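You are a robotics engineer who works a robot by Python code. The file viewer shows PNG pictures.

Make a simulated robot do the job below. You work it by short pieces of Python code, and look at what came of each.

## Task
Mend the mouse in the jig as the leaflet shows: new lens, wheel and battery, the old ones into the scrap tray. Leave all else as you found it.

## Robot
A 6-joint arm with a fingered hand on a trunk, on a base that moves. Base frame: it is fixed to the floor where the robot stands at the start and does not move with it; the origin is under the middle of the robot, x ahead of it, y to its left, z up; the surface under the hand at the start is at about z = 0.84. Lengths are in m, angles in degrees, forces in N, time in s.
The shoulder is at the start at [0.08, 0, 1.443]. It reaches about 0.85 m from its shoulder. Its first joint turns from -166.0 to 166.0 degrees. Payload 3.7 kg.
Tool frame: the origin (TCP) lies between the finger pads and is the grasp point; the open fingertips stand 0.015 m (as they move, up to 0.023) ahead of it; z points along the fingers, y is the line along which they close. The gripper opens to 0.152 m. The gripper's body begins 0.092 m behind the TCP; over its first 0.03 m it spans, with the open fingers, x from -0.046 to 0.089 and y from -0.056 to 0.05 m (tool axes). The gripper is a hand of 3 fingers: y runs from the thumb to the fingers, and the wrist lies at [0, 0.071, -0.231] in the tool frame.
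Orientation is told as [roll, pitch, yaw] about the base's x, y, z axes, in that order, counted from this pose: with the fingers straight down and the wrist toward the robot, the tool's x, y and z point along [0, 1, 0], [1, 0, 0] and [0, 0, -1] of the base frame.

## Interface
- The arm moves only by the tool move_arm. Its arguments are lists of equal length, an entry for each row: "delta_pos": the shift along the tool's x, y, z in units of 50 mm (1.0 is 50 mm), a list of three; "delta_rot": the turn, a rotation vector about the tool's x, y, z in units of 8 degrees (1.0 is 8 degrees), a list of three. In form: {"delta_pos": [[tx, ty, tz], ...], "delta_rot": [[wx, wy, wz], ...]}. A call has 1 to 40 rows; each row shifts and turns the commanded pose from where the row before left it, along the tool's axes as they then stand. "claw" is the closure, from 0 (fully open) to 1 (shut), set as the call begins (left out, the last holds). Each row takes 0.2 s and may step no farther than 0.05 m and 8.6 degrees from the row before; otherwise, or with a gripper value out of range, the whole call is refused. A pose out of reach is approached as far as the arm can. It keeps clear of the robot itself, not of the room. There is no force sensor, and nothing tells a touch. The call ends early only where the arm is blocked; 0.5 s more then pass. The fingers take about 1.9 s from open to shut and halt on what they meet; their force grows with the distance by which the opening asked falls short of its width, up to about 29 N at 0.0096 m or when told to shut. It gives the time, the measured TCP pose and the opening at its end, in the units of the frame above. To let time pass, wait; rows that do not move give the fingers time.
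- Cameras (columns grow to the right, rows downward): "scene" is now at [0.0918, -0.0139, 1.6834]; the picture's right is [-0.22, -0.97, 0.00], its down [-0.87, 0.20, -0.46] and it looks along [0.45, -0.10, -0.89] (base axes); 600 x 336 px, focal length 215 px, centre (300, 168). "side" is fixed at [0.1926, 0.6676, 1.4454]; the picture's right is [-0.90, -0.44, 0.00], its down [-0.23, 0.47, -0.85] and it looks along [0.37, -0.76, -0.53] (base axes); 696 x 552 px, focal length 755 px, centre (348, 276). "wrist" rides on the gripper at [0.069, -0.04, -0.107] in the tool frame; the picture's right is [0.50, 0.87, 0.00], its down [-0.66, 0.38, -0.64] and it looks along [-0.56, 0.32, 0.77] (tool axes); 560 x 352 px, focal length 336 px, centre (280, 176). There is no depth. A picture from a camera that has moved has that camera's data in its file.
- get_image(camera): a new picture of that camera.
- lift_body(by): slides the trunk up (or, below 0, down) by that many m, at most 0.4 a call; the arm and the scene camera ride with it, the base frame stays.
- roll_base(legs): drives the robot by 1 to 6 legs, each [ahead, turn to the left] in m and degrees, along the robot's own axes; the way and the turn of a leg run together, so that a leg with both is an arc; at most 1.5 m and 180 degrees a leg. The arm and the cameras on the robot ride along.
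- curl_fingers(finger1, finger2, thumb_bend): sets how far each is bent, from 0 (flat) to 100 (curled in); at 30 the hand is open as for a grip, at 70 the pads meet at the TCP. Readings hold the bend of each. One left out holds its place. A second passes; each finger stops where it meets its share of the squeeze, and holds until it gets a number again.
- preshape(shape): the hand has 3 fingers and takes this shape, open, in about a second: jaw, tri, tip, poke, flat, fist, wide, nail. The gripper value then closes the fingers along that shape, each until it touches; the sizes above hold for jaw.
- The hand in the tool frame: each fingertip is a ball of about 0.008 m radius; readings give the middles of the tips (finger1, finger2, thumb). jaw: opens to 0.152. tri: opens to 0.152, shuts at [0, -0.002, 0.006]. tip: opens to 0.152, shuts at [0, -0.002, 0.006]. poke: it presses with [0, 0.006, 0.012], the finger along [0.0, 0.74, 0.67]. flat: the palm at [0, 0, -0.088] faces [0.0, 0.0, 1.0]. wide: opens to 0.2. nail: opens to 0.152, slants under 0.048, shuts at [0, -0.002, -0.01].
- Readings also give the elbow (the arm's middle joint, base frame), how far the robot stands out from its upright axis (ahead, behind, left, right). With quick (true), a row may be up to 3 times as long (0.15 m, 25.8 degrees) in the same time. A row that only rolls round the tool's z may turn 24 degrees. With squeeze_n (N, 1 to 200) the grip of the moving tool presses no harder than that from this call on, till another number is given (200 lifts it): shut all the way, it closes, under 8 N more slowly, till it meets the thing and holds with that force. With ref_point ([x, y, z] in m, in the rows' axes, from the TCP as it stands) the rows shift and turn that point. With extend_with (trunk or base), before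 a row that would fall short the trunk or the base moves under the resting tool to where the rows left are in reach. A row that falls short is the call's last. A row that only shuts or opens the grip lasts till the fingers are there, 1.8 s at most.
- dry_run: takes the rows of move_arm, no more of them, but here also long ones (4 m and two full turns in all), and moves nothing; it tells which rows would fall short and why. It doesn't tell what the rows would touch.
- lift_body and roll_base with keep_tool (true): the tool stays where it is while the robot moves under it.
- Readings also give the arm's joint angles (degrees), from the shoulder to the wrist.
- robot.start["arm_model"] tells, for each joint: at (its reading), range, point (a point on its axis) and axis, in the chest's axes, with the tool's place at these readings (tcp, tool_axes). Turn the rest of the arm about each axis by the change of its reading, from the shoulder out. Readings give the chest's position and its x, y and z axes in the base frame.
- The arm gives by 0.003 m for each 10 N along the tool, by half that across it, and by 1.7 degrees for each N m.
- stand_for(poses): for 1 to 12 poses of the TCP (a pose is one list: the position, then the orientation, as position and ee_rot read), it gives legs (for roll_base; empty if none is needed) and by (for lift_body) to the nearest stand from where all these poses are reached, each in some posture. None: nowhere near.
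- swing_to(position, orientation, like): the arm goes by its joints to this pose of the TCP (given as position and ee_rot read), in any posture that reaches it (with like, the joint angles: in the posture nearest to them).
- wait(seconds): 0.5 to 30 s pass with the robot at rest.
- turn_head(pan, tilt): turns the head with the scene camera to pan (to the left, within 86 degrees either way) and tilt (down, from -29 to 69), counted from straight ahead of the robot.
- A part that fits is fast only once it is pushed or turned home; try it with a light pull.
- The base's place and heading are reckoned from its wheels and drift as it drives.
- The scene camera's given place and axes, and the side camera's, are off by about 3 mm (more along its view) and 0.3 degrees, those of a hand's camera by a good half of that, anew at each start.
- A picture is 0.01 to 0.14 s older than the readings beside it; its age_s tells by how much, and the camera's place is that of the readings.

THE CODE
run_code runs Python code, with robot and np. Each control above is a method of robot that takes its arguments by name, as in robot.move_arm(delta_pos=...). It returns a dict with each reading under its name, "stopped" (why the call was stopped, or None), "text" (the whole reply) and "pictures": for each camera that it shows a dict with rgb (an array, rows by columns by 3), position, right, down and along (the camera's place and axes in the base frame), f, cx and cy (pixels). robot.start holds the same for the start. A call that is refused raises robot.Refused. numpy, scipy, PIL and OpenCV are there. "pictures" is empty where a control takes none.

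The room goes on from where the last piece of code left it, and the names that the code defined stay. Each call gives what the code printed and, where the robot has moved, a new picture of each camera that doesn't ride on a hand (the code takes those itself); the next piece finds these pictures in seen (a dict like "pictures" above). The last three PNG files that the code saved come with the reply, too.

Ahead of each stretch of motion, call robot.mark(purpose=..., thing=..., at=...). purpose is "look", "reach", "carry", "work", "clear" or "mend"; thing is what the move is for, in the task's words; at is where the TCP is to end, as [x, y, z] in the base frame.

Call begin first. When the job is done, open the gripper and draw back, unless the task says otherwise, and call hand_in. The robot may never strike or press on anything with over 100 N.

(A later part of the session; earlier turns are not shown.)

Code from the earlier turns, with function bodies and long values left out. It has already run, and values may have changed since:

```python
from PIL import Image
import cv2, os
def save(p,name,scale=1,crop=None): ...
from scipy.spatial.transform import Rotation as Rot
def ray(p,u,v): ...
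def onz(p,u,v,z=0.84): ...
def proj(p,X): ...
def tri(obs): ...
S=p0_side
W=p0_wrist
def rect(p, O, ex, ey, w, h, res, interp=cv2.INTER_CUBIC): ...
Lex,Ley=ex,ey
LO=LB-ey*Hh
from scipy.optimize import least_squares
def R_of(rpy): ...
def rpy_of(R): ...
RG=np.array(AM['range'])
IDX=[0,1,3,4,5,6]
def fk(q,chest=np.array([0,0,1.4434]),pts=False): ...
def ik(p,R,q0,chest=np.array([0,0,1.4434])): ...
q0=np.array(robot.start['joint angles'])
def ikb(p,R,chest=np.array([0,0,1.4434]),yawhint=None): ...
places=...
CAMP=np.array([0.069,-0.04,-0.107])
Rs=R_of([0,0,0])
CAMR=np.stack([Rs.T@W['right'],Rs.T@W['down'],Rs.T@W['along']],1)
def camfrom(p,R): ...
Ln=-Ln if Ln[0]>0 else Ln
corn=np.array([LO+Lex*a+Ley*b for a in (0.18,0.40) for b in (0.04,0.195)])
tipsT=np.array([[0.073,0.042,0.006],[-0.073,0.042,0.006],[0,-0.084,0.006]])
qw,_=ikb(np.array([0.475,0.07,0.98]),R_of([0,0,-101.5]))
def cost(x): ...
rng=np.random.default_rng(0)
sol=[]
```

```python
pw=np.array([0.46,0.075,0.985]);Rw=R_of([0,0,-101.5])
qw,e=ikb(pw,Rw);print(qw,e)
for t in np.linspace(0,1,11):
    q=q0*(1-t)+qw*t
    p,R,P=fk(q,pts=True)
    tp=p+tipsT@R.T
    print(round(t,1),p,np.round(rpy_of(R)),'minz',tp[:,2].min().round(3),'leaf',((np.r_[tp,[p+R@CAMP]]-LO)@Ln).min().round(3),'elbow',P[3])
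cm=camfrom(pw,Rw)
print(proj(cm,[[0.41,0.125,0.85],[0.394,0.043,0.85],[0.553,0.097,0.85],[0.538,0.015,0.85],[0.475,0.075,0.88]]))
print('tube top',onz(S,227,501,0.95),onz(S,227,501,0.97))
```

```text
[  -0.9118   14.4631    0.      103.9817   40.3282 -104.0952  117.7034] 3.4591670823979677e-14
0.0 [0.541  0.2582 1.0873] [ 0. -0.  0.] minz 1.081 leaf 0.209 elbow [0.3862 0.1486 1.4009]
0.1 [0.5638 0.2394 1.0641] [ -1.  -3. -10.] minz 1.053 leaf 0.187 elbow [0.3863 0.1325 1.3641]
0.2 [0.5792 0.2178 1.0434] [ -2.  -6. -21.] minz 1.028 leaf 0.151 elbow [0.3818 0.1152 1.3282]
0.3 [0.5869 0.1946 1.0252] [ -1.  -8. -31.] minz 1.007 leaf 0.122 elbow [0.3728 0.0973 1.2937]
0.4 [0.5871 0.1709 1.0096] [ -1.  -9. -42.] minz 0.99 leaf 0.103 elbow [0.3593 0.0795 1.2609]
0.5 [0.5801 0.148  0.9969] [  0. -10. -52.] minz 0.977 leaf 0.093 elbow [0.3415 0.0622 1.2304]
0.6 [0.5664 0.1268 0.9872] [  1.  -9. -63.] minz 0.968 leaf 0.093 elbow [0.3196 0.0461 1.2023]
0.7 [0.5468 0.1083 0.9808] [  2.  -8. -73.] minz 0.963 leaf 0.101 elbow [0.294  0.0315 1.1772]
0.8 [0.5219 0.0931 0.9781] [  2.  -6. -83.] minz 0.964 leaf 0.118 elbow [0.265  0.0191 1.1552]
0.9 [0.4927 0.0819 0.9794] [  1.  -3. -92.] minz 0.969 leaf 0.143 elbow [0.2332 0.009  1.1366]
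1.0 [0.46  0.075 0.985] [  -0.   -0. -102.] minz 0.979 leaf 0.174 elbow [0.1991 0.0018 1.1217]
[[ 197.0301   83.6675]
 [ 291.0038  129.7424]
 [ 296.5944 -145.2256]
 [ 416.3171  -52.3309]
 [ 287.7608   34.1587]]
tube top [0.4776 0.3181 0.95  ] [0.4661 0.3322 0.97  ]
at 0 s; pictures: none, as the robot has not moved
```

```python
pw=np.array([0.535,0.085,0.965]);Rw=R_of([0,0,-101.5])
qw,e=ikb(pw,Rw);print(qw,e)
cm=camfrom(pw,Rw)
print(proj(cm,[[0.41,0.125,0.85],[0.394,0.043,0.85],[0.553,0.097,0.85],[0.538,0.015,0.85],[0.475,0.075,0.88]]))
mn=9
for t in np.linspace(0,1,11):
    q=q0*(1-t)+qw*t
    p,R,P=fk(q,pts=True); tp=p+tipsT@R.T
    mn=min(mn,((np.r_[tp,[p+R@CAMP]]-LO)@Ln).min()); print(p,tp[:,2].min())
print(mn)
robot.mark(purpose='reach',thing='mouse cover',at=pw.tolist())
r=robot.swing_to(position=pw.tolist(),orientation=[0,0,-101.5],like=qw.tolist())
print(r['text'])
W1=robot.get_image(camera='wrist')['pictures']['wrist'];S1=robot.get_image(camera='side')['pictures']['side']
print({k:v for k,v in W1.items() if k!='rgb'})
save(W1,'a.png',2.5)
save(rect(S1,LO,Lex,Ley,0.42,0.30,0.0003),'b.png')
```

```text
[ -2.0559  25.9418   0.      81.2064  38.8228 -94.7055 111.241 ] 6.765345827603219e-13
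[[189.6529 175.0885]
 [274.5842 208.7328]
 [270.7647  17.8048]
 [376.7238  79.6848]
 [266.3162 152.5648]]
[0.541  0.2582 1.0873] 1.0812638447140488
[0.5631 0.2407 1.0659] 1.0551948193535343
[0.5798 0.221  1.0464] 1.03175213126363
[0.5909 0.2001 1.0287] 1.0111330211391256
[0.5965 0.1789 1.0128] 0.9934934394743631
[0.5967 0.1581 0.9989] 0.978989754153805
[0.592  0.1386 0.987 ] 0.9677798683386457
[0.5829 0.121  0.9774] 0.9600225144450343
[0.57   0.106  0.9703] 0.9558747039359208
[0.5538 0.0939 0.9661] 0.9554874484589718
[0.535 0.085 0.965] 0.9589999872450036
0.07201299020939207
clock: 2.9
position: [0.5358, 0.0857, 0.9661]
ee_rot: [0.0, 0.0, -101.7]
grip_width: 0.1518
shape: jaw
bend: [30.0, 30.0, 30.0]
fingertips: [[0.0738, 0.0427, 0.006], [-0.0735, 0.0423, 0.0069], [-0.0007, -0.0843, 0.0052]]
joint angles: [-2.0, 26.0, 0.0, 81.7, 38.8, -95.0, 111.7]
elbow: [0.2601, 0.0068, 1.1501]
trunk travel left (down, up): [-0.804, 0.036]
robot x, y, heading: [0.0011, -0.0021, 0.0]
stands out: [0.639, 0.268, 0.304, 0.304]
chest position: [0.0008, 0.0, 1.4414]
chest axes: [[1.0, 0.0, -0.0001], [0.0, 1.0, -0.0001], [0.0001, 0.0001, 1.0]]
head pan, tilt: [-12.9, 62.8]
{'position': array([0.6089, 0.1108, 1.0723]), 'right': array([ 0.3128, -0.9498,  0.0016]), 'down': array([-0.7276, -0.2386,  0.6431]), 'along': array([-0.6105, -0.2023, -0.7658]), 'f': 336.2, 'cx': 280.0, 'cy': 176.0, 'age_s': 0.035}
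at 3 s; pictures: scene, side, a.png, b.png
```

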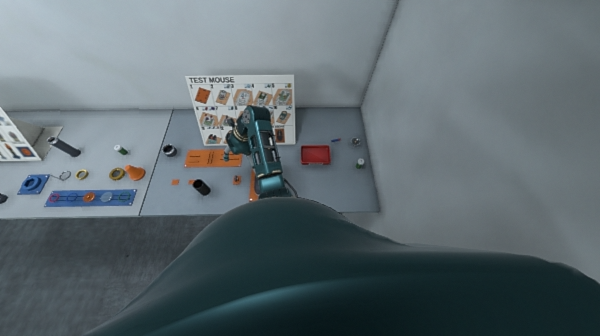

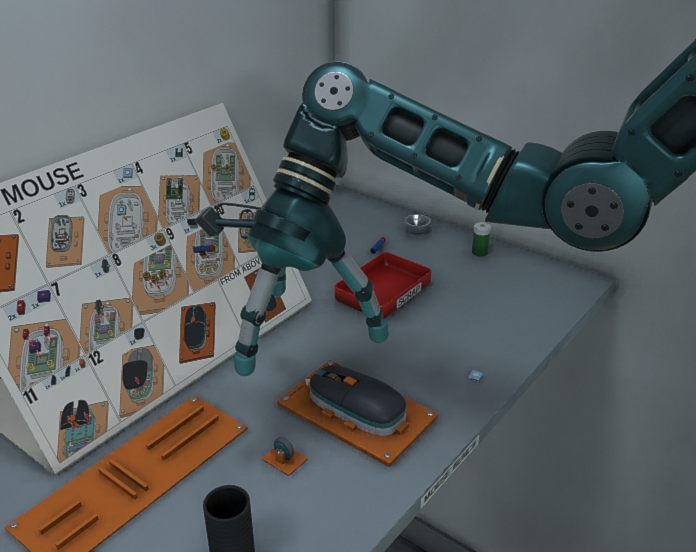

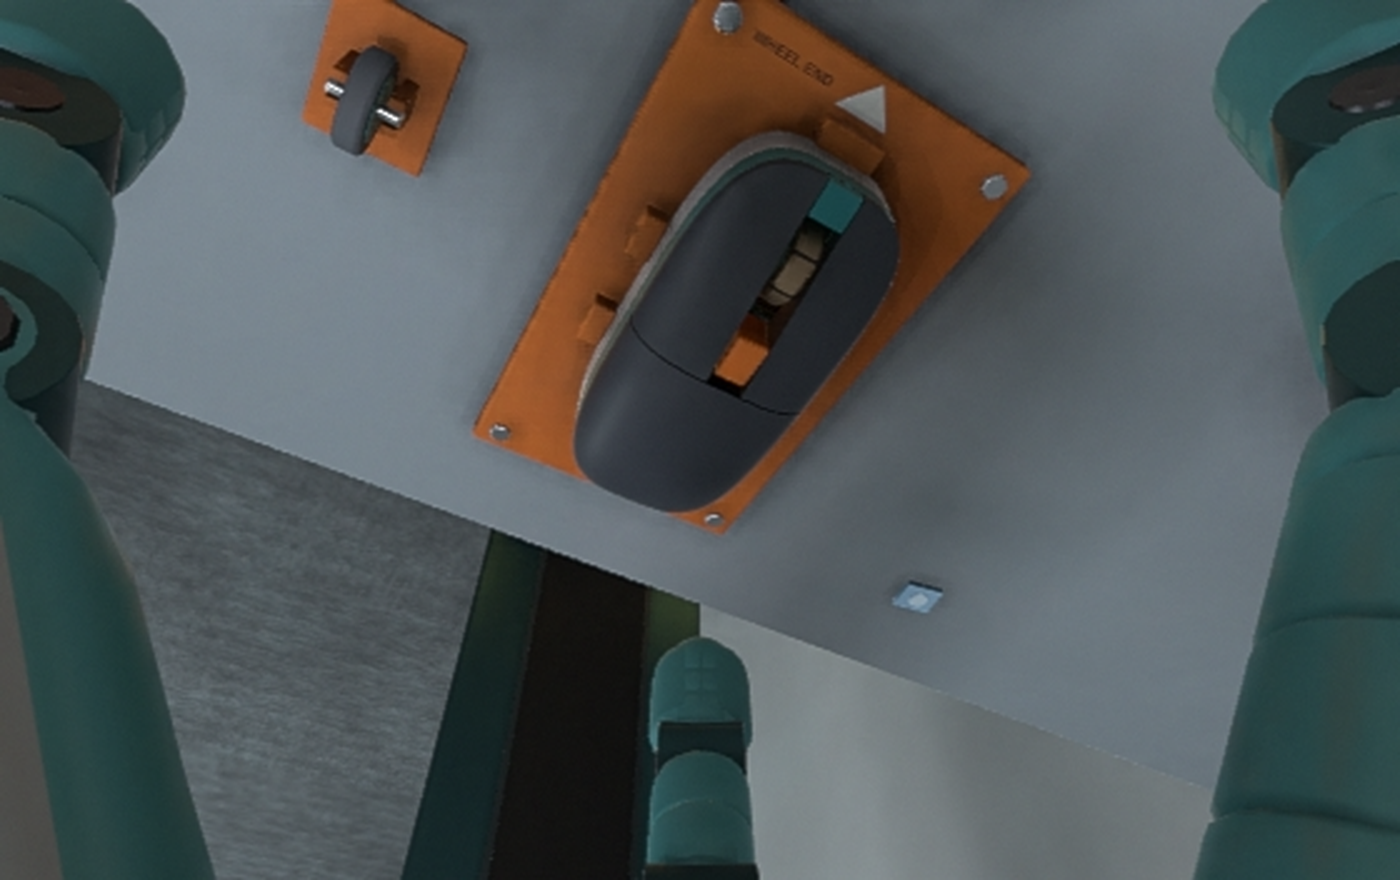

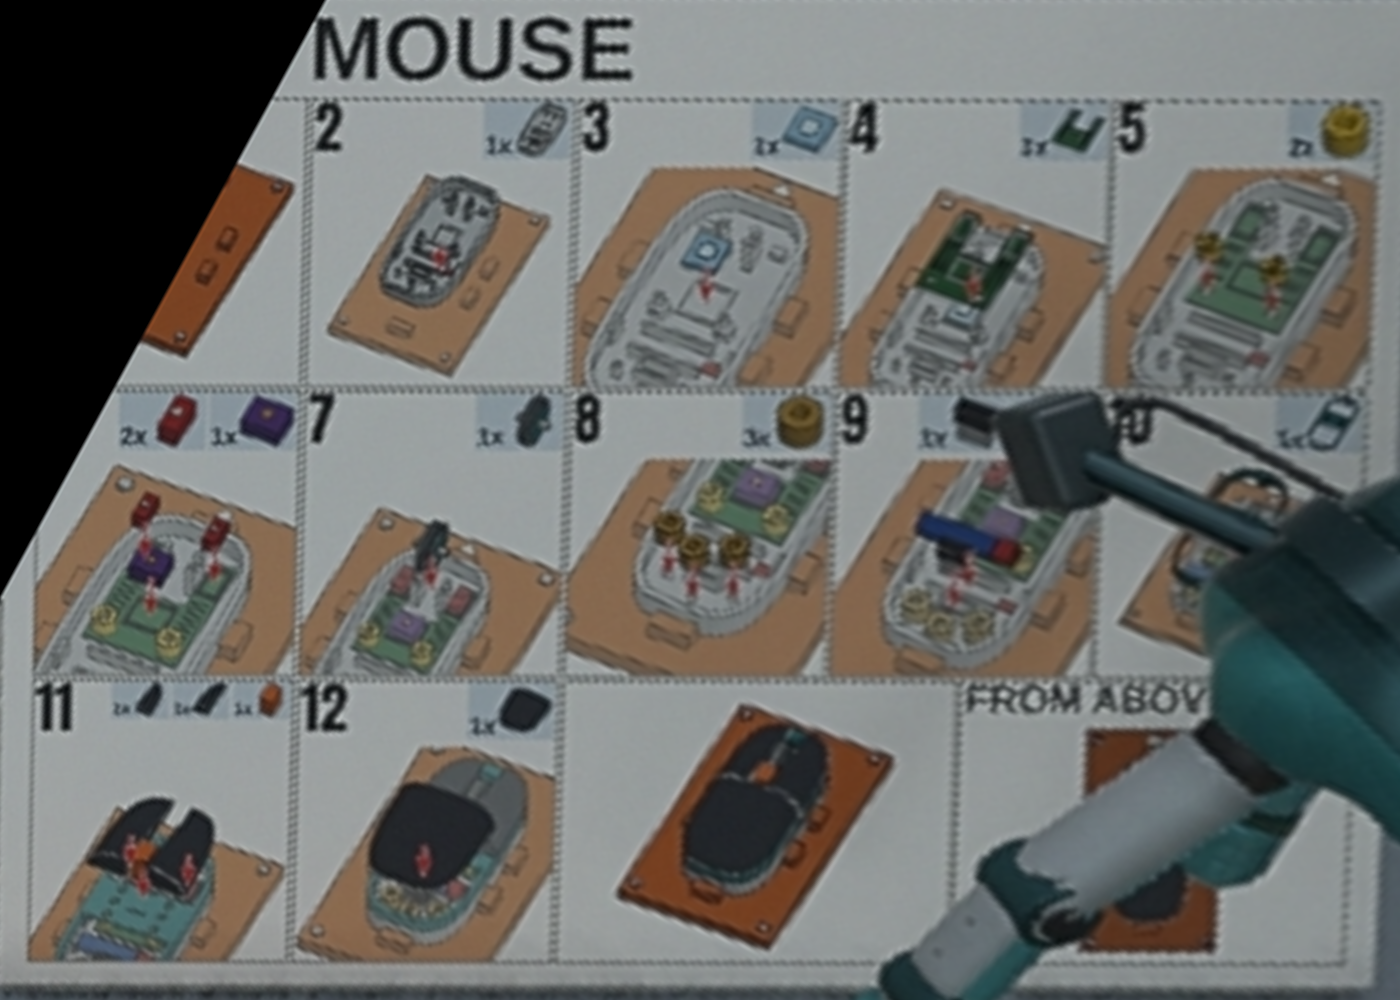

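```python
def avg(cam,n=6):
    ps=[robot.get_image(camera=cam)['pictures'][cam] for i in range(n)]
    p=dict(ps[-1]);p['rgb']=np.clip(np.mean([q['rgb'].astype(float) for q in ps],0)+0.5,0,255).astype(np.uint8)
    return p
S1=avg('side',6)
def gam(a,g=0.75): return (255*(a/255.)**g).astype(np.uint8)
save(gam(rect(S1,LO+Lex*0.17+Ley*0.028,Lex,Ley,0.25,0.18,0.00016,cv2.INTER_LANCZOS4)),'a.png')
C1=avg('scene',4)
save(C1,'b.png',7,(140,130,330,230))
save(W1,'c.png',5,(170,0,430,230))
```

```text
at 3 s; pictures: a.png, b.png, c.png
```

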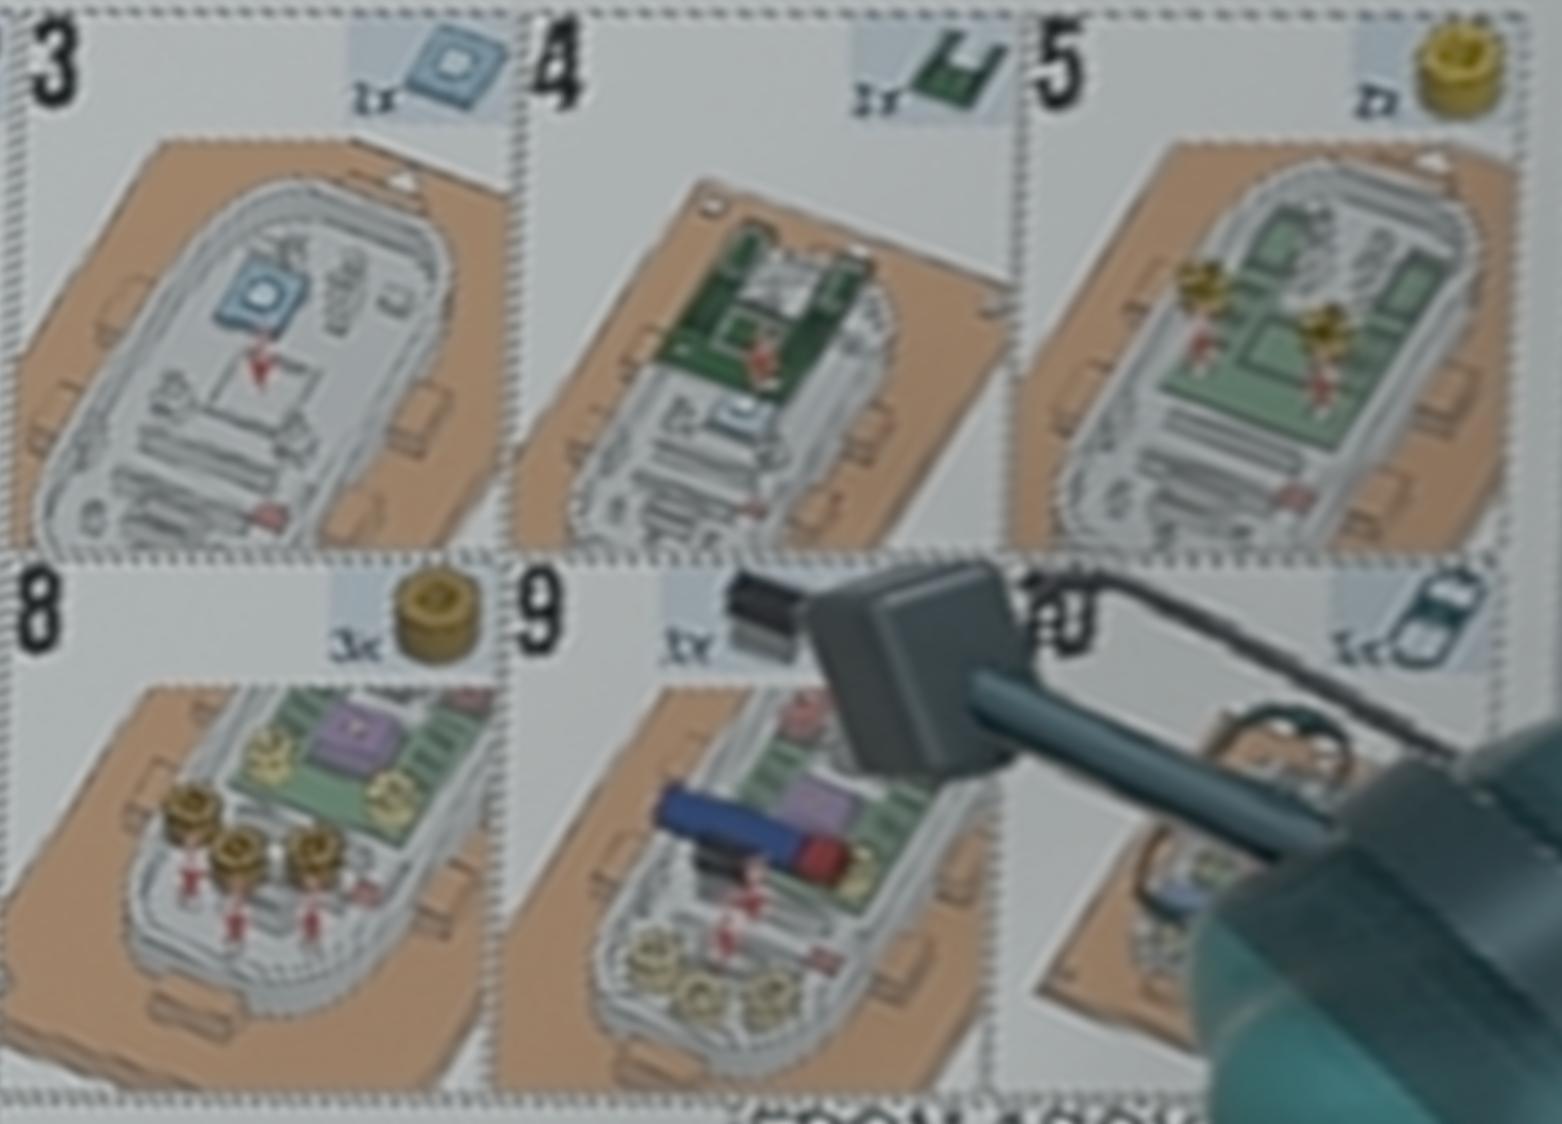

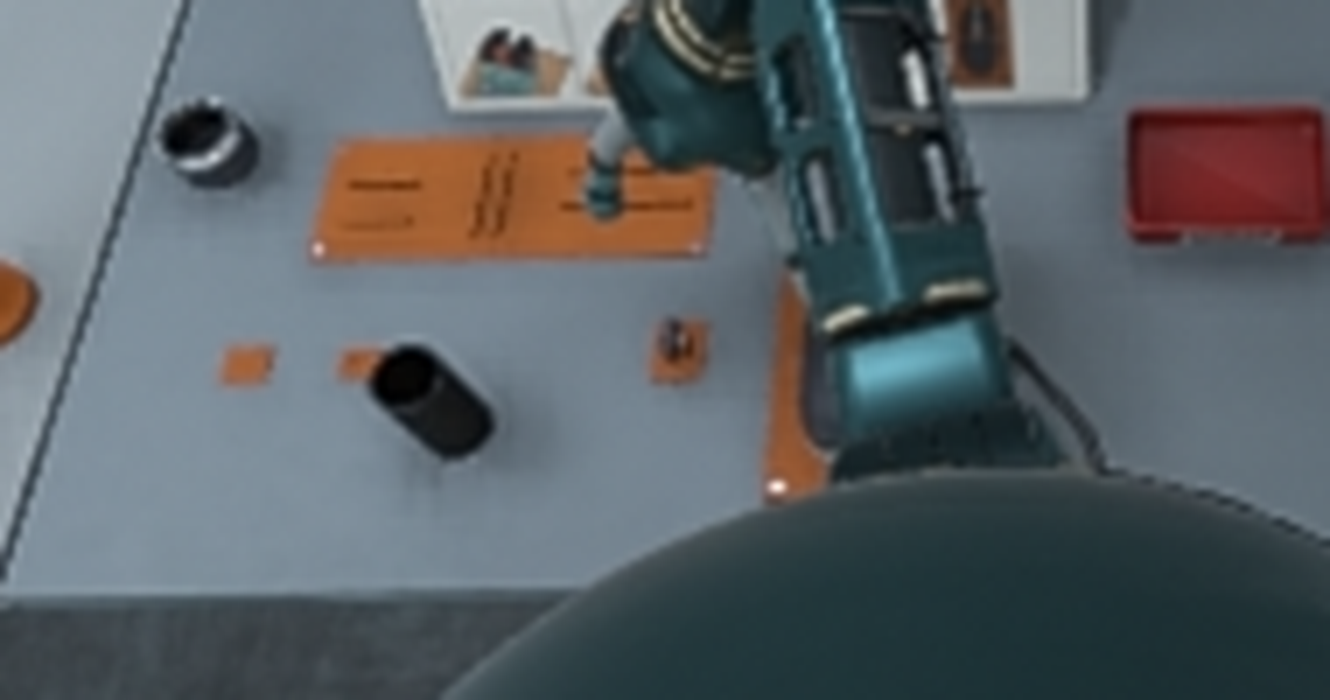

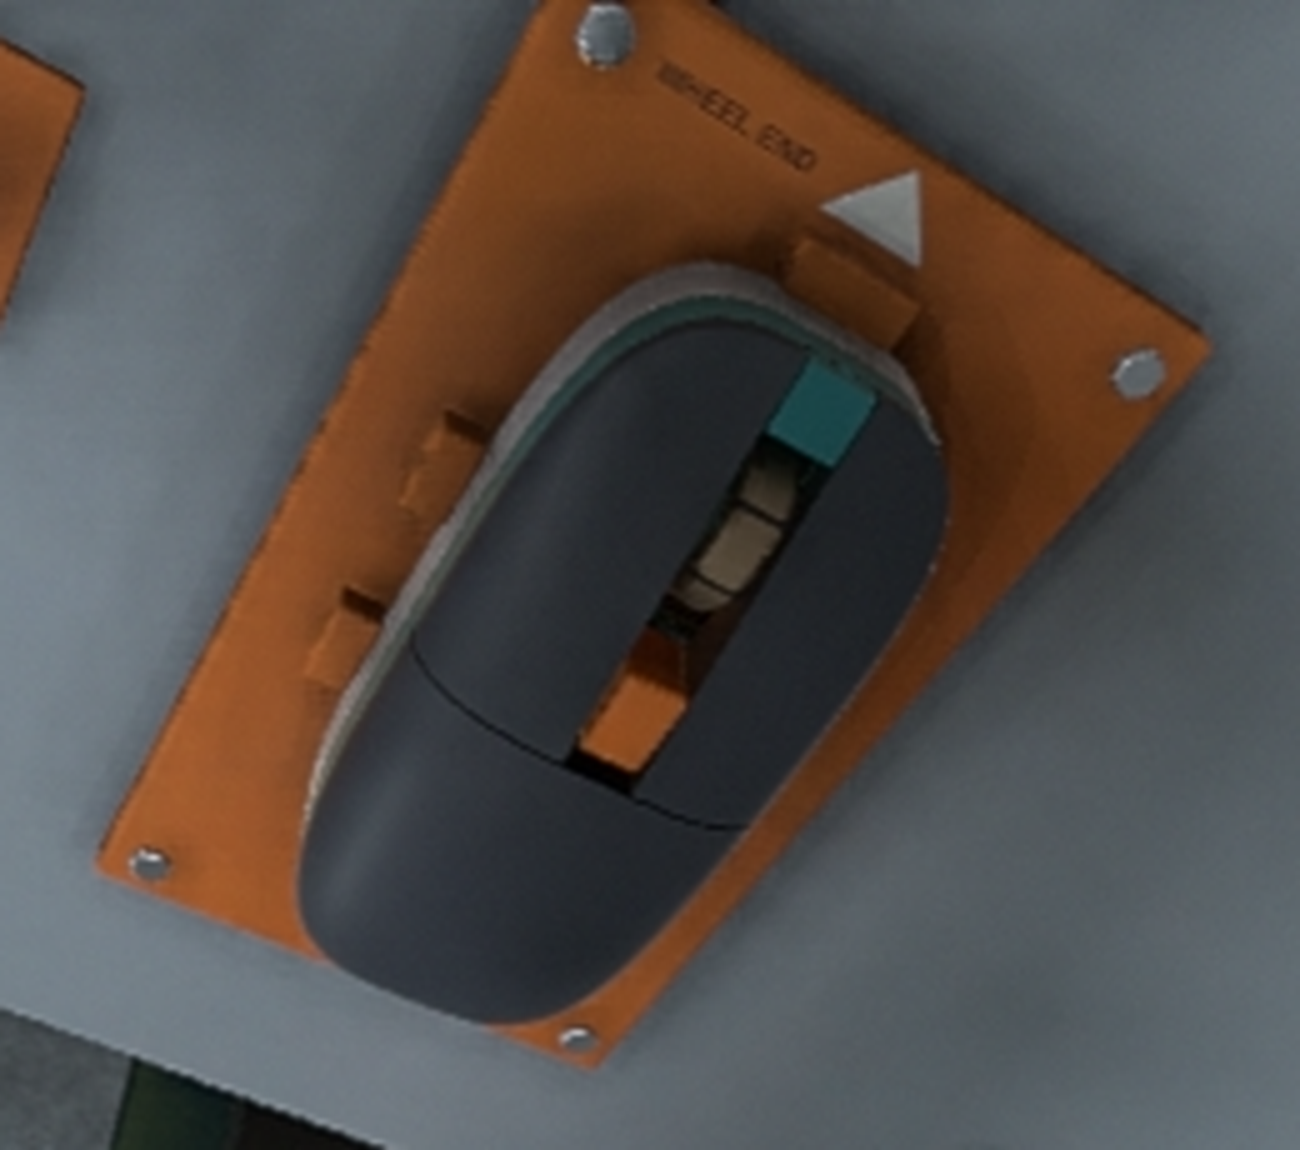

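```python
def cW(x,y): return (W,50+x/5,30+y/5)
def cW1(x,y): return (W1,170+x/5,y/5)
def cS(x,y): return (S,260+x/5,340+y/5)
ft={'NL':(cW(263,163),cW1(149,863),cS(637,574)),'NR':(cW(114,432),cW1(577,1038),cS(849,368)),'FL':(cW(854,558),cW1(605,35),cS(130,294)),'FR':(cW(672,752),cW1(1138,373),cS(351,121)),
'cFR':(cW(686,778),cW1(1211,347),cS(350,99)),'cNL':(cW(254,112),cW1(97,860),cS(648,620)),'cNR':(cW(77,430),cW1(594,1067),cS(891,371)),
'tri tip':(cW(781,675),cW1(919,171)),'tri L':(cW(766,636),cW1(820,208)),'tri R':(cW(733,673),cW1(921,268)),
'dpi':(cW(493,603),cW1(633,723),cS(452,203)),'teal':(cW(674,679),cW1(821,413),cS(306,163)),'seamL':(cW(527,472),cW1(413,640),cS(410,328)),'slotL':(cW(458,571),cW1(564,763)),'slotR':(cW(441,600),cW1(632,795))}
P={}
for k,o in ft.items():
    P[k],res=tri(o[:2]); print(k,P[k],res, (tri(o)[0], np.round(proj(S,P[k])-o[2][1:],1)) if len(o)>2 else '')
for a,b in [('NL','NR'),('FL','FR'),('NL','FL'),('NR','FR')]:
    d=P[b]-P[a];print(a,b,np.linalg.norm(d),np.degrees(np.arctan2(d[1],d[0])))
```

```text
NL [0.4082 0.1175 0.846 ] [array([ 1.9, -0.8]), array([0.9, 2.2])] (array([0.4123, 0.1191, 0.8515]), array([6. , 4.8]))
NR [0.3904 0.0324 0.8453] [array([ 1.2, -0.7]), array([0.6, 1.4])] (array([0.3951, 0.0361, 0.8509]), array([6.7, 3. ]))
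FL [0.5574 0.0855 0.8435] [array([ 2.1, -0.4]), array([0.9, 4.5])] (array([0.5583, 0.0872, 0.8489]), array([2.5, 4. ]))
FR [ 0.5392 -0.0029  0.8393] [array([ 1.1, -0.5]), array([0.6, 2.2])] (array([0.5413, 0.0032, 0.8479]), array([5.6, 3.5]))
cFR [ 0.5459 -0.0109  0.8388] [array([ 1. , -0.5]), array([0.5, 2. ])] (array([ 0.5473, -0.0058,  0.8461]), array([4. , 3.3]))
cNL [0.4038 0.1263 0.8436] [array([ 2.1, -0.8]), array([0.9, 2.2])] (array([0.4069, 0.1273, 0.8478]), array([4.2, 4. ]))
cNR [0.3816 0.0259 0.8427] [array([ 0.9, -0.6]), array([0.5, 1. ])] (array([0.3867, 0.03  , 0.8485]), array([7.2, 3. ]))
tri tip [0.5551 0.0408 0.8428] [array([ 1.5, -0.5]), array([0.7, 3.3])] 
tri L [0.5468 0.0514 0.8433] [array([ 1.6, -0.5]), array([0.7, 3.2])] 
tri R [0.5437 0.0347 0.8425] [array([ 1.4, -0.5]), array([0.7, 2.8])] 
dpi [0.4836 0.0564 0.8783] [array([ 1.2, -0.7]), array([0.8, 2. ])] (array([0.4863, 0.059 , 0.883 ]), array([4.8, 3. ]))
teal [0.529  0.0462 0.8666] [array([ 1.7, -0.7]), array([1. , 3.4])] (array([0.5305, 0.0488, 0.8713]), array([3.5, 2.8]))
seamL [0.4801 0.0877 0.8682] [array([ 2. , -0.8]), array([1.1, 3. ])] (array([0.4821, 0.0894, 0.8714]), array([3.9, 2. ]))
slotL [0.4748 0.0634 0.8802] [array([ 1.8, -0.9]), array([1.1, 2.8])] 
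slotR [0.4731 0.0528 0.8802] [array([ 1.2, -0.7]), array([0.8, 1.8])] 
NL NR 0.08694551025480539 -101.81766849528675
FL FR 0.0903542292713444 -101.60316086782579
NL FL 0.15254890186773076 -12.073995508525938
NR FR 0.153032455832425 -13.316209150632794
at 3 s; pictures: none, as the robot has not moved
```

```python
a=Image.fromarray(gam(S1['rgb'])).crop((215,240,415,390)).resize((1400,1050),Image.LANCZOS);a.save('a.png')
a=Image.fromarray(gam(S['rgb'])).crop((60,220,310,380)).resize((1500,960),Image.LANCZOS);a.save('b.png')
i1=gam(rect(W,LO+Lex*0.005+Ley*0.115,Lex,Ley,0.17,0.18,0.00018,cv2.INTER_LANCZOS4))
i2=gam(rect(S,LO+Lex*0.33+Ley*0.115,Lex,Ley,0.09,0.18,0.00018,cv2.INTER_LANCZOS4))
save(np.concatenate([i1,i2],1),'c.png')
```

```text
at 3 s; pictures: a.png, b.png, c.png
```

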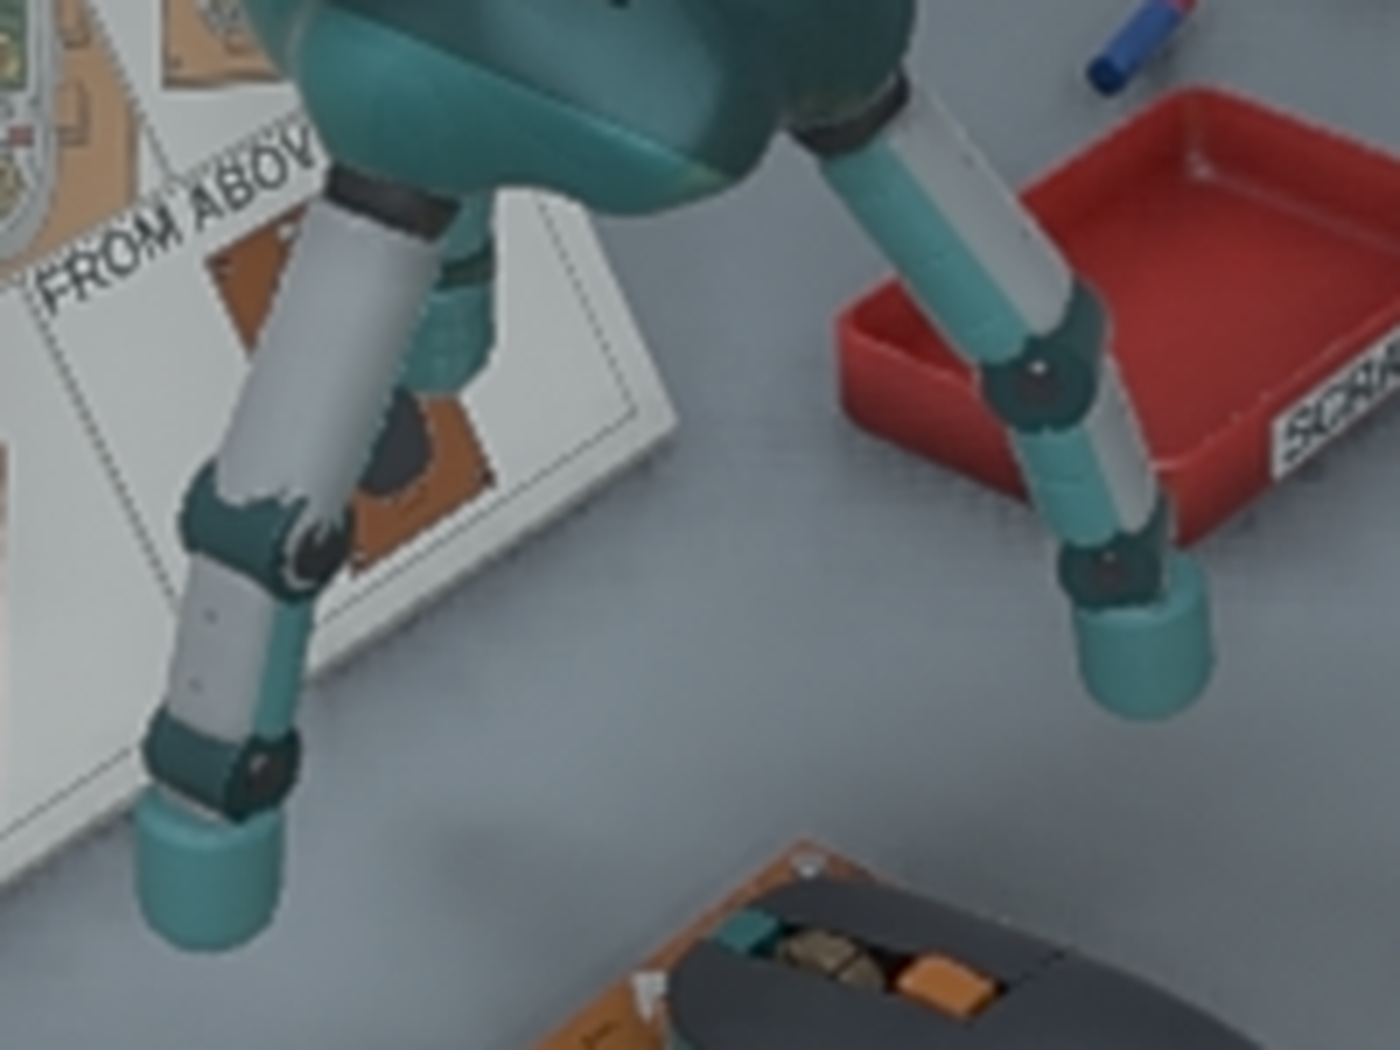

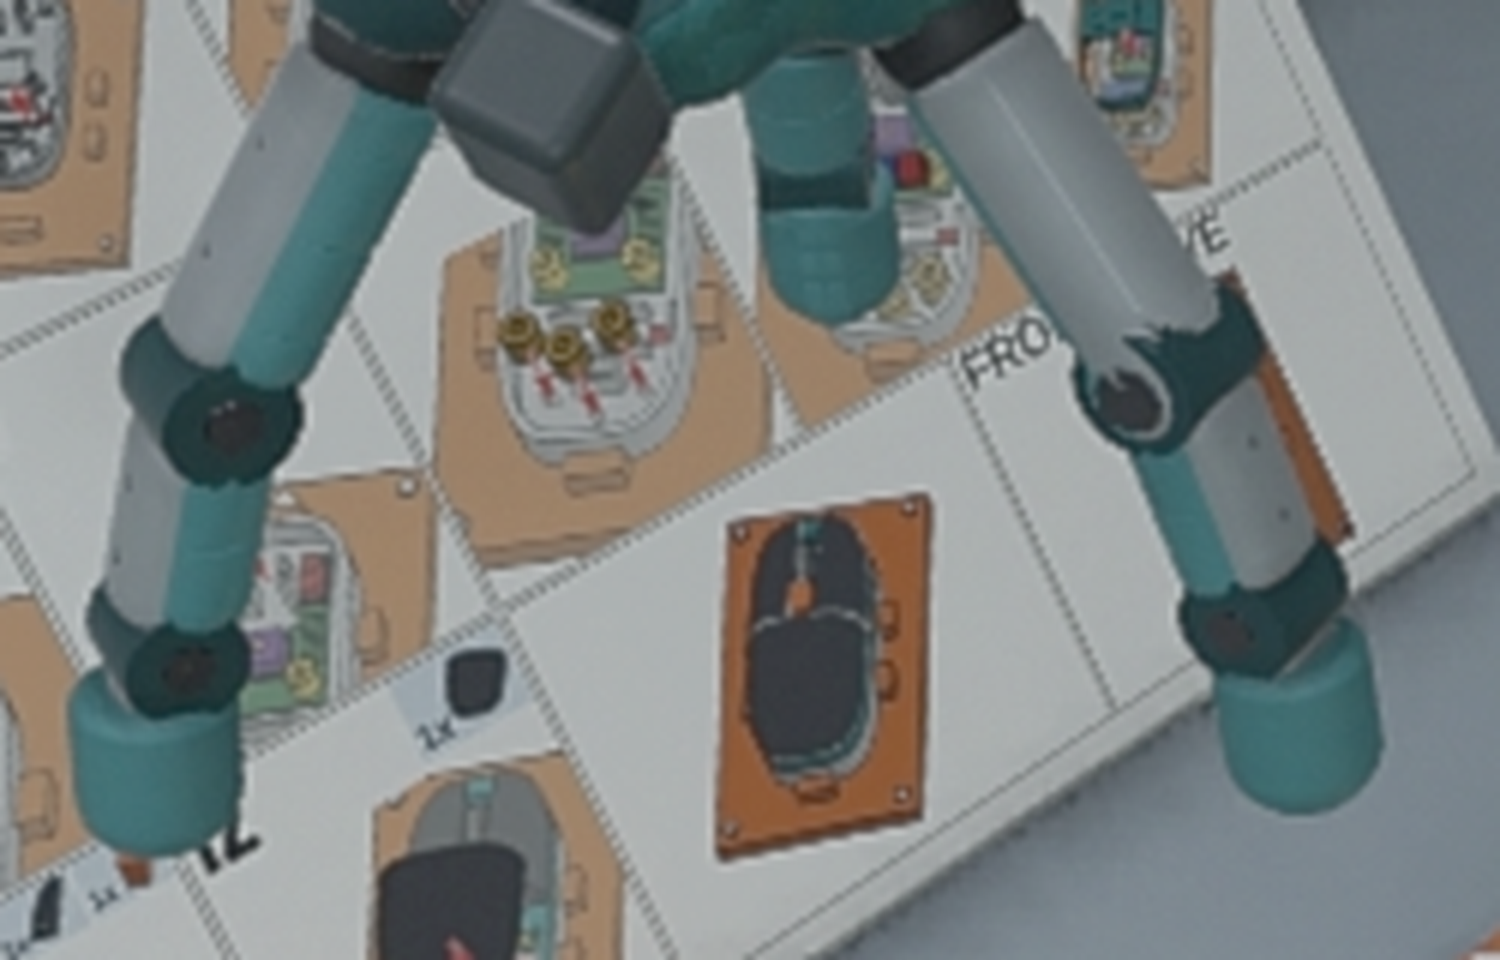

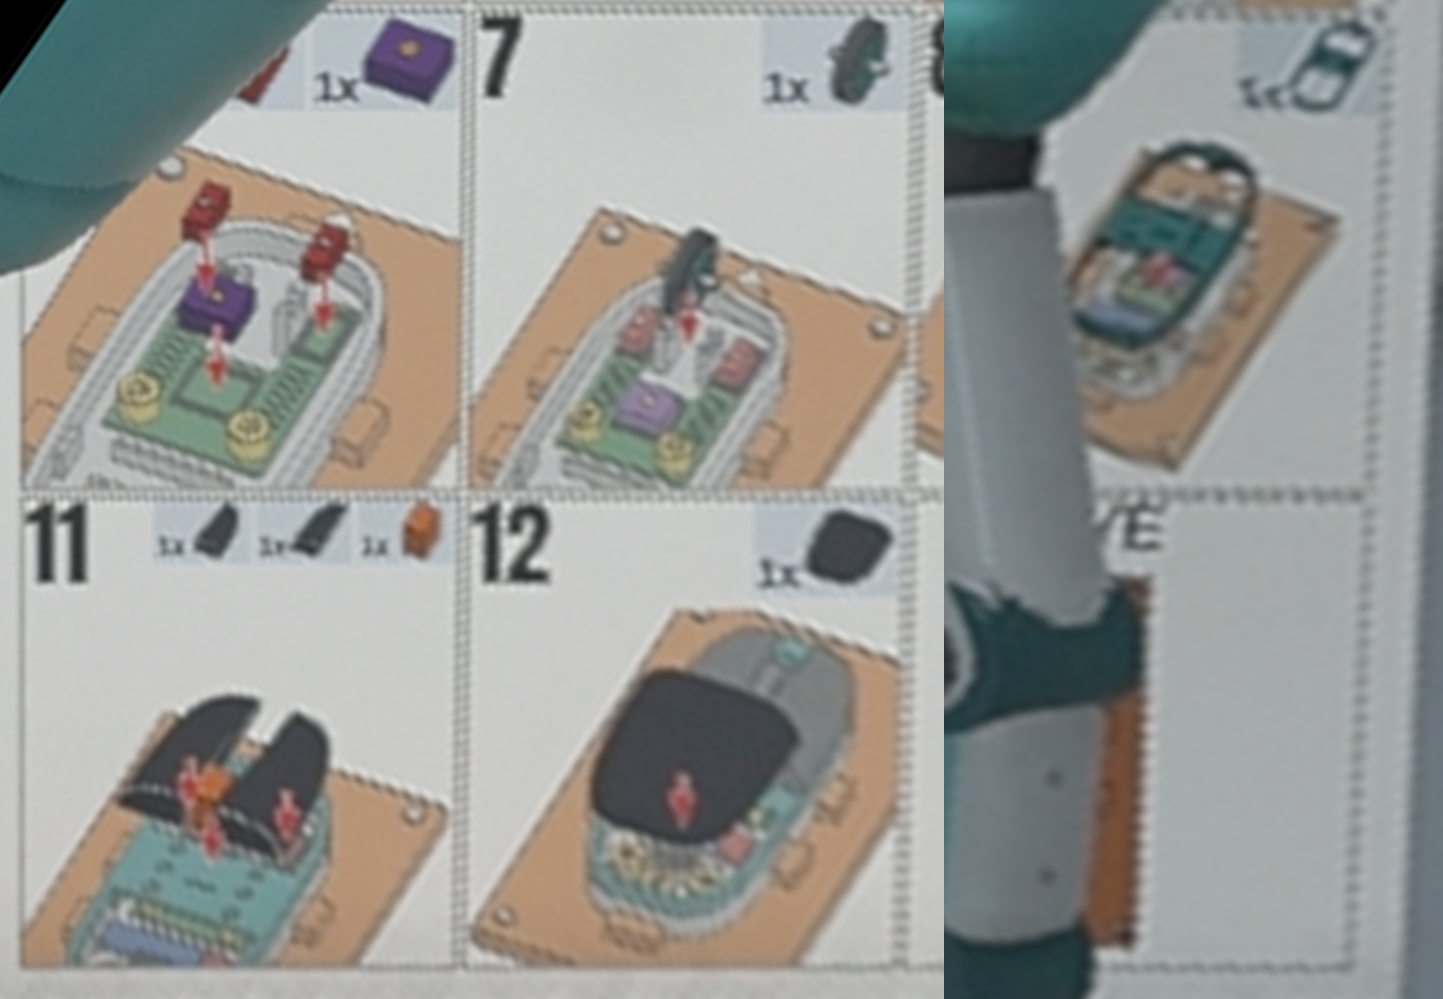

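```python
r1=r
p,R=fk(np.array(r1['joint angles']),np.array(r1['chest position']));print(p,rpy_of(R))
def tool_of_cam(pc):
    M=np.stack([pc['right'],pc['down'],pc['along']],1)
    U,_,Vt=np.linalg.svd(M@CAMR.T);R=U@Vt
    return np.array(pc['position'])-R@CAMP,R
for pc in (W,W1):
    p,R=tool_of_cam(pc);print(p,rpy_of(R))
for i in range(3):
    g=robot.get_image(camera='wrist');print(g.get('position'),g.get('ee_rot'),g['pictures']['wrist']['position'],g['pictures']['wrist']['right'])
print(g['text'])
print(robot.start['text'][:200])
print([m for m in dir(robot) if not m.startswith('_')])
```

```text
[0.5361 0.0845 0.9657] [   0.0363    0.0012 -101.7382]
[0.54   0.2584 1.0875] [ 0.  0. -0.]
[0.5332 0.0857 0.9653] [   0.0469   -0.0319 -101.815 ]
None None [0.6089 0.1108 1.0723] [ 0.3128 -0.9498  0.0016]
None None [0.6089 0.1108 1.0723] [ 0.3128 -0.9498  0.0016]
None None [0.6089 0.1108 1.0723] [ 0.3128 -0.9498  0.0016]
taken
clock: 0.0
position: [0.542, 0.2594, 1.0872]
ee_rot: [0.0, -0.2, 0.0]
grip_width: 0.1518
shape: jaw
bend: [30.0, 30.0, 30.0]
fingertips: [[0.0738, 0.0427, 0.006], [-0.0735, 0.0423, 0.0069], [-0.0007, 
['Refused', 'start']
at 3 s; pictures: none, as the robot has not moved
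```

```python
c30,s30,c40,s40=np.cos(np.radians(30)),0.5,np.cos(np.radians(40)),np.sin(np.radians(40))
CAMR=np.array([[s30,c30,0],[-c30*c40,s30*c40,-s40],[-c30*s40,s30*s40,c40]]).T
def mkcam(pos,M,p): return dict(rgb=p['rgb'],position=pos,right=M[:,0],down=M[:,1],along=M[:,2],f=p['f'],cx=p['cx'],cy=p['cy'])
def Mof(p):
    U,_,Vt=np.linalg.svd(np.stack([p['right'],p['down'],p['along']],1));return U@Vt
def adj(p,d):
    M=Mof(p); return mkcam(np.array(p['position'])+M@d[:3]*1e-3,M@Rot.from_rotvec(np.radians(d[3:6])).as_matrix(),p)
VW={'W':W,'W1':W1,'S':S}
OBS=[]
for k,o in ft.items():
    for (pp,u,v),n in zip(o,['W','W1','S']): OBS.append((n,k,u,v))
def Rz(a): return Rot.from_euler('z',a,degrees=True).as_matrix()
def ba(OBS,VW,sp=0.6,sr=0.08,verbose=True):
    names=sorted({o[1] for o in OBS}-{'NL','NR','FL','FR'})
    vs=sorted({o[0] for o in OBS}-{'S'})
    init={n:tri([(VW[o[0]],o[2],o[3]) for o in OBS if o[1]==n])[0] for n in names}
    x0=np.r_[np.zeros(12),[474,60,846,-11.7,75,43],np.zeros(6*len(vs)),np.concatenate([init[n] for n in names])*1e3]
    def unpack(x):
        he,sd,j=x[:6],x[6:12],x[12:18]
        cams={'S':adj(VW['S'],sd)}
        for i,v in enumerate(vs): cams[v]=adj(adj(VW[v],x[18+6*i:24+6*i]),he)
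        pts={n:x[18+6*len(vs)+3*i:21+6*len(vs)+3*i]*1e-3 for i,n in enumerate(names)}
        for n,a,b in [('NL',-1,1),('NR',-1,-1),('FL',1,1),('FR',1,-1)]:
            pts[n]=(j[:3]+Rz(j[3])@np.array([a*j[4],b*j[5],0]))*1e-3
        return cams,pts
    def f(x):
        cams,pts=unpack(x)
        r=[(proj(cams[v],pts[n])-[u,w])/0.35 for v,n,u,w in OBS]
        r.append(x[:6]/[1.5,1.5,2.5,.17,.17,.17]);r.append(x[6:12]/[3,3,6,.3,.3,.3])
        r.append(x[18:18+6*len(vs)]/np.tile([sp,sp,sp,sr,sr,sr],len(vs)))
        return np.concatenate(r)
    s=least_squares(f,x0,loss='soft_l1',f_scale=2)
    cams,pts=unpack(s.x)
    if verbose:
        sd=np.sqrt(np.diag(np.linalg.inv(s.jac.T@s.jac)))
        print('cost',s.cost,'he',s.x[:6],'sd',sd[:6],'\nside',s.x[6:12],'\njig',s.x[12:18],sd[12:18]);print(s.x[18:18+6*len(vs)].reshape(-1,6))
        rr=s.fun[:2*len(OBS)].reshape(-1,2)*0.35
        print('big',[(o[0],o[1],np.round(e,1).tolist()) for o,e in zip(OBS,rr) if np.abs(e).max()>0.8])
    return s.x,cams,pts
x,cams,P=ba(OBS,VW)
JO=x[12:15]*1e-3;JA=x[15]
def toJ(X): return (np.asarray(X)-JO)@Rz(JA)*1e3
def frJ(X): return JO+np.asarray(X,float)@Rz(JA).T*1e-3
for k in P: print(k,np.round(toJ(P[k]),1))
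```

```text
cost 19.883515895144257 he [ 0.9203  0.967   4.6704 -0.2448 -0.0092 -0.0361] sd [0.9986 1.4006 1.9969 0.1364 0.1327 0.1378] 
side [ 0.6679 -1.1745 -3.2204  0.0645  0.0724 -0.2193] 
jig [476.6449  59.8847 851.6924 -11.734   74.0204  41.9982] [0.7945 1.0224 2.7693 0.1743 0.4759 0.2996]
[[ 0.1813 -0.0024  0.1202 -0.0417 -0.0111  0.0516]
 [-0.0384  0.1511  0.0772 -0.0038  0.0092 -0.0611]]
big []
cFR [ 81.5 -49.1  -1.5]
cNL [-80.8  49.1  -3.5]
cNR [-81.  -49.6  -2.3]
dpi [10.2 -0.1 33.2]
seamL [ 0.  28.3 21.3]
slotL [ 0.4  4.7 34.3]
slotR [ 0.9 -5.7 34.7]
teal [54.9 -0.2 22.4]
tri L [70.5  8.   0.4]
tri R [70.8 -7.8  0.3]
tri tip [80.4  0.   0.4]
NL [-74.  42.   0.]
NR [-74. -42.   0.]
FL [74. 42.  0.]
FR [ 74. -42.   0.]
at 3 s; pictures: none, as the robot has not moved
```

```python
def grid(img,x0,y0,res,step=10,sx=1,sy=1,minor=True):
    # res mm/px ; x0,y0 = coordinate of top-left ; sx, sy signs
    img=np.ascontiguousarray(img).copy();h,w=img.shape[:2]
    ov=img.copy()
    xs=np.arange(np.ceil(min(x0,x0+sx*w*res)/step)*step,max(x0,x0+sx*w*res),step)
    ys=np.arange(np.ceil(min(y0,y0+sy*h*res)/step)*step,max(y0,y0+sy*h*res),step)
    for a in xs:
        X=int(round((a-x0)*sx/res));cv2.line(ov,(X,0),(X,h),(255,255,0),1)
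    for b in ys:
        Y=int(round((b-y0)*sy/res));cv2.line(ov,(0,Y),(w,Y),(255,255,0),1)
    img=cv2.addWeighted(ov,0.3,img,0.7,0)
    for a in xs: cv2.putText(img,'%g'%a,(int((a-x0)*sx/res)+2,12),0,0.45,(255,255,255),1)
    for b in ys: cv2.putText(img,'%g'%b,(2,int((b-y0)*sy/res)-2),0,0.45,(255,255,255),1)
    return img
def topv(c,z,u0=-75,u1=75,v0=-45,v1=45,res=0.12,step=10,g=0.7):
    # u to the right, v up
    A=Rz(JA)
    im=rect(c,frJ([u0,v1,z]),A[:,0],-A[:,1],(u1-u0)*1e-3,(v1-v0)*1e-3,res*1e-3)
    return grid(gam(im,g),u0,v1,res,step,1,-1)
def sidev(c,v,u0=-75,u1=75,z0=-10,z1=40,res=0.12,step=5,g=0.7):
    A=Rz(JA)
    im=rect(c,frJ([u0,v,z1]),A[:,0],-A[:,2],(u1-u0)*1e-3,(z1-z0)*1e-3,res*1e-3)
    return grid(gam(im,g),u0,z1,res,step,1,-1)
save(np.concatenate([sidev(cams['W'],30),sidev(cams['S'],30)],0),'a.png')
save(np.concatenate([topv(cams['W'],14),topv(cams['W1'],14)],0),'b.png')
save(topv(cams['S'],14),'c.png')
```

```text
at 3 s; pictures: a.png, b.png, c.png
```

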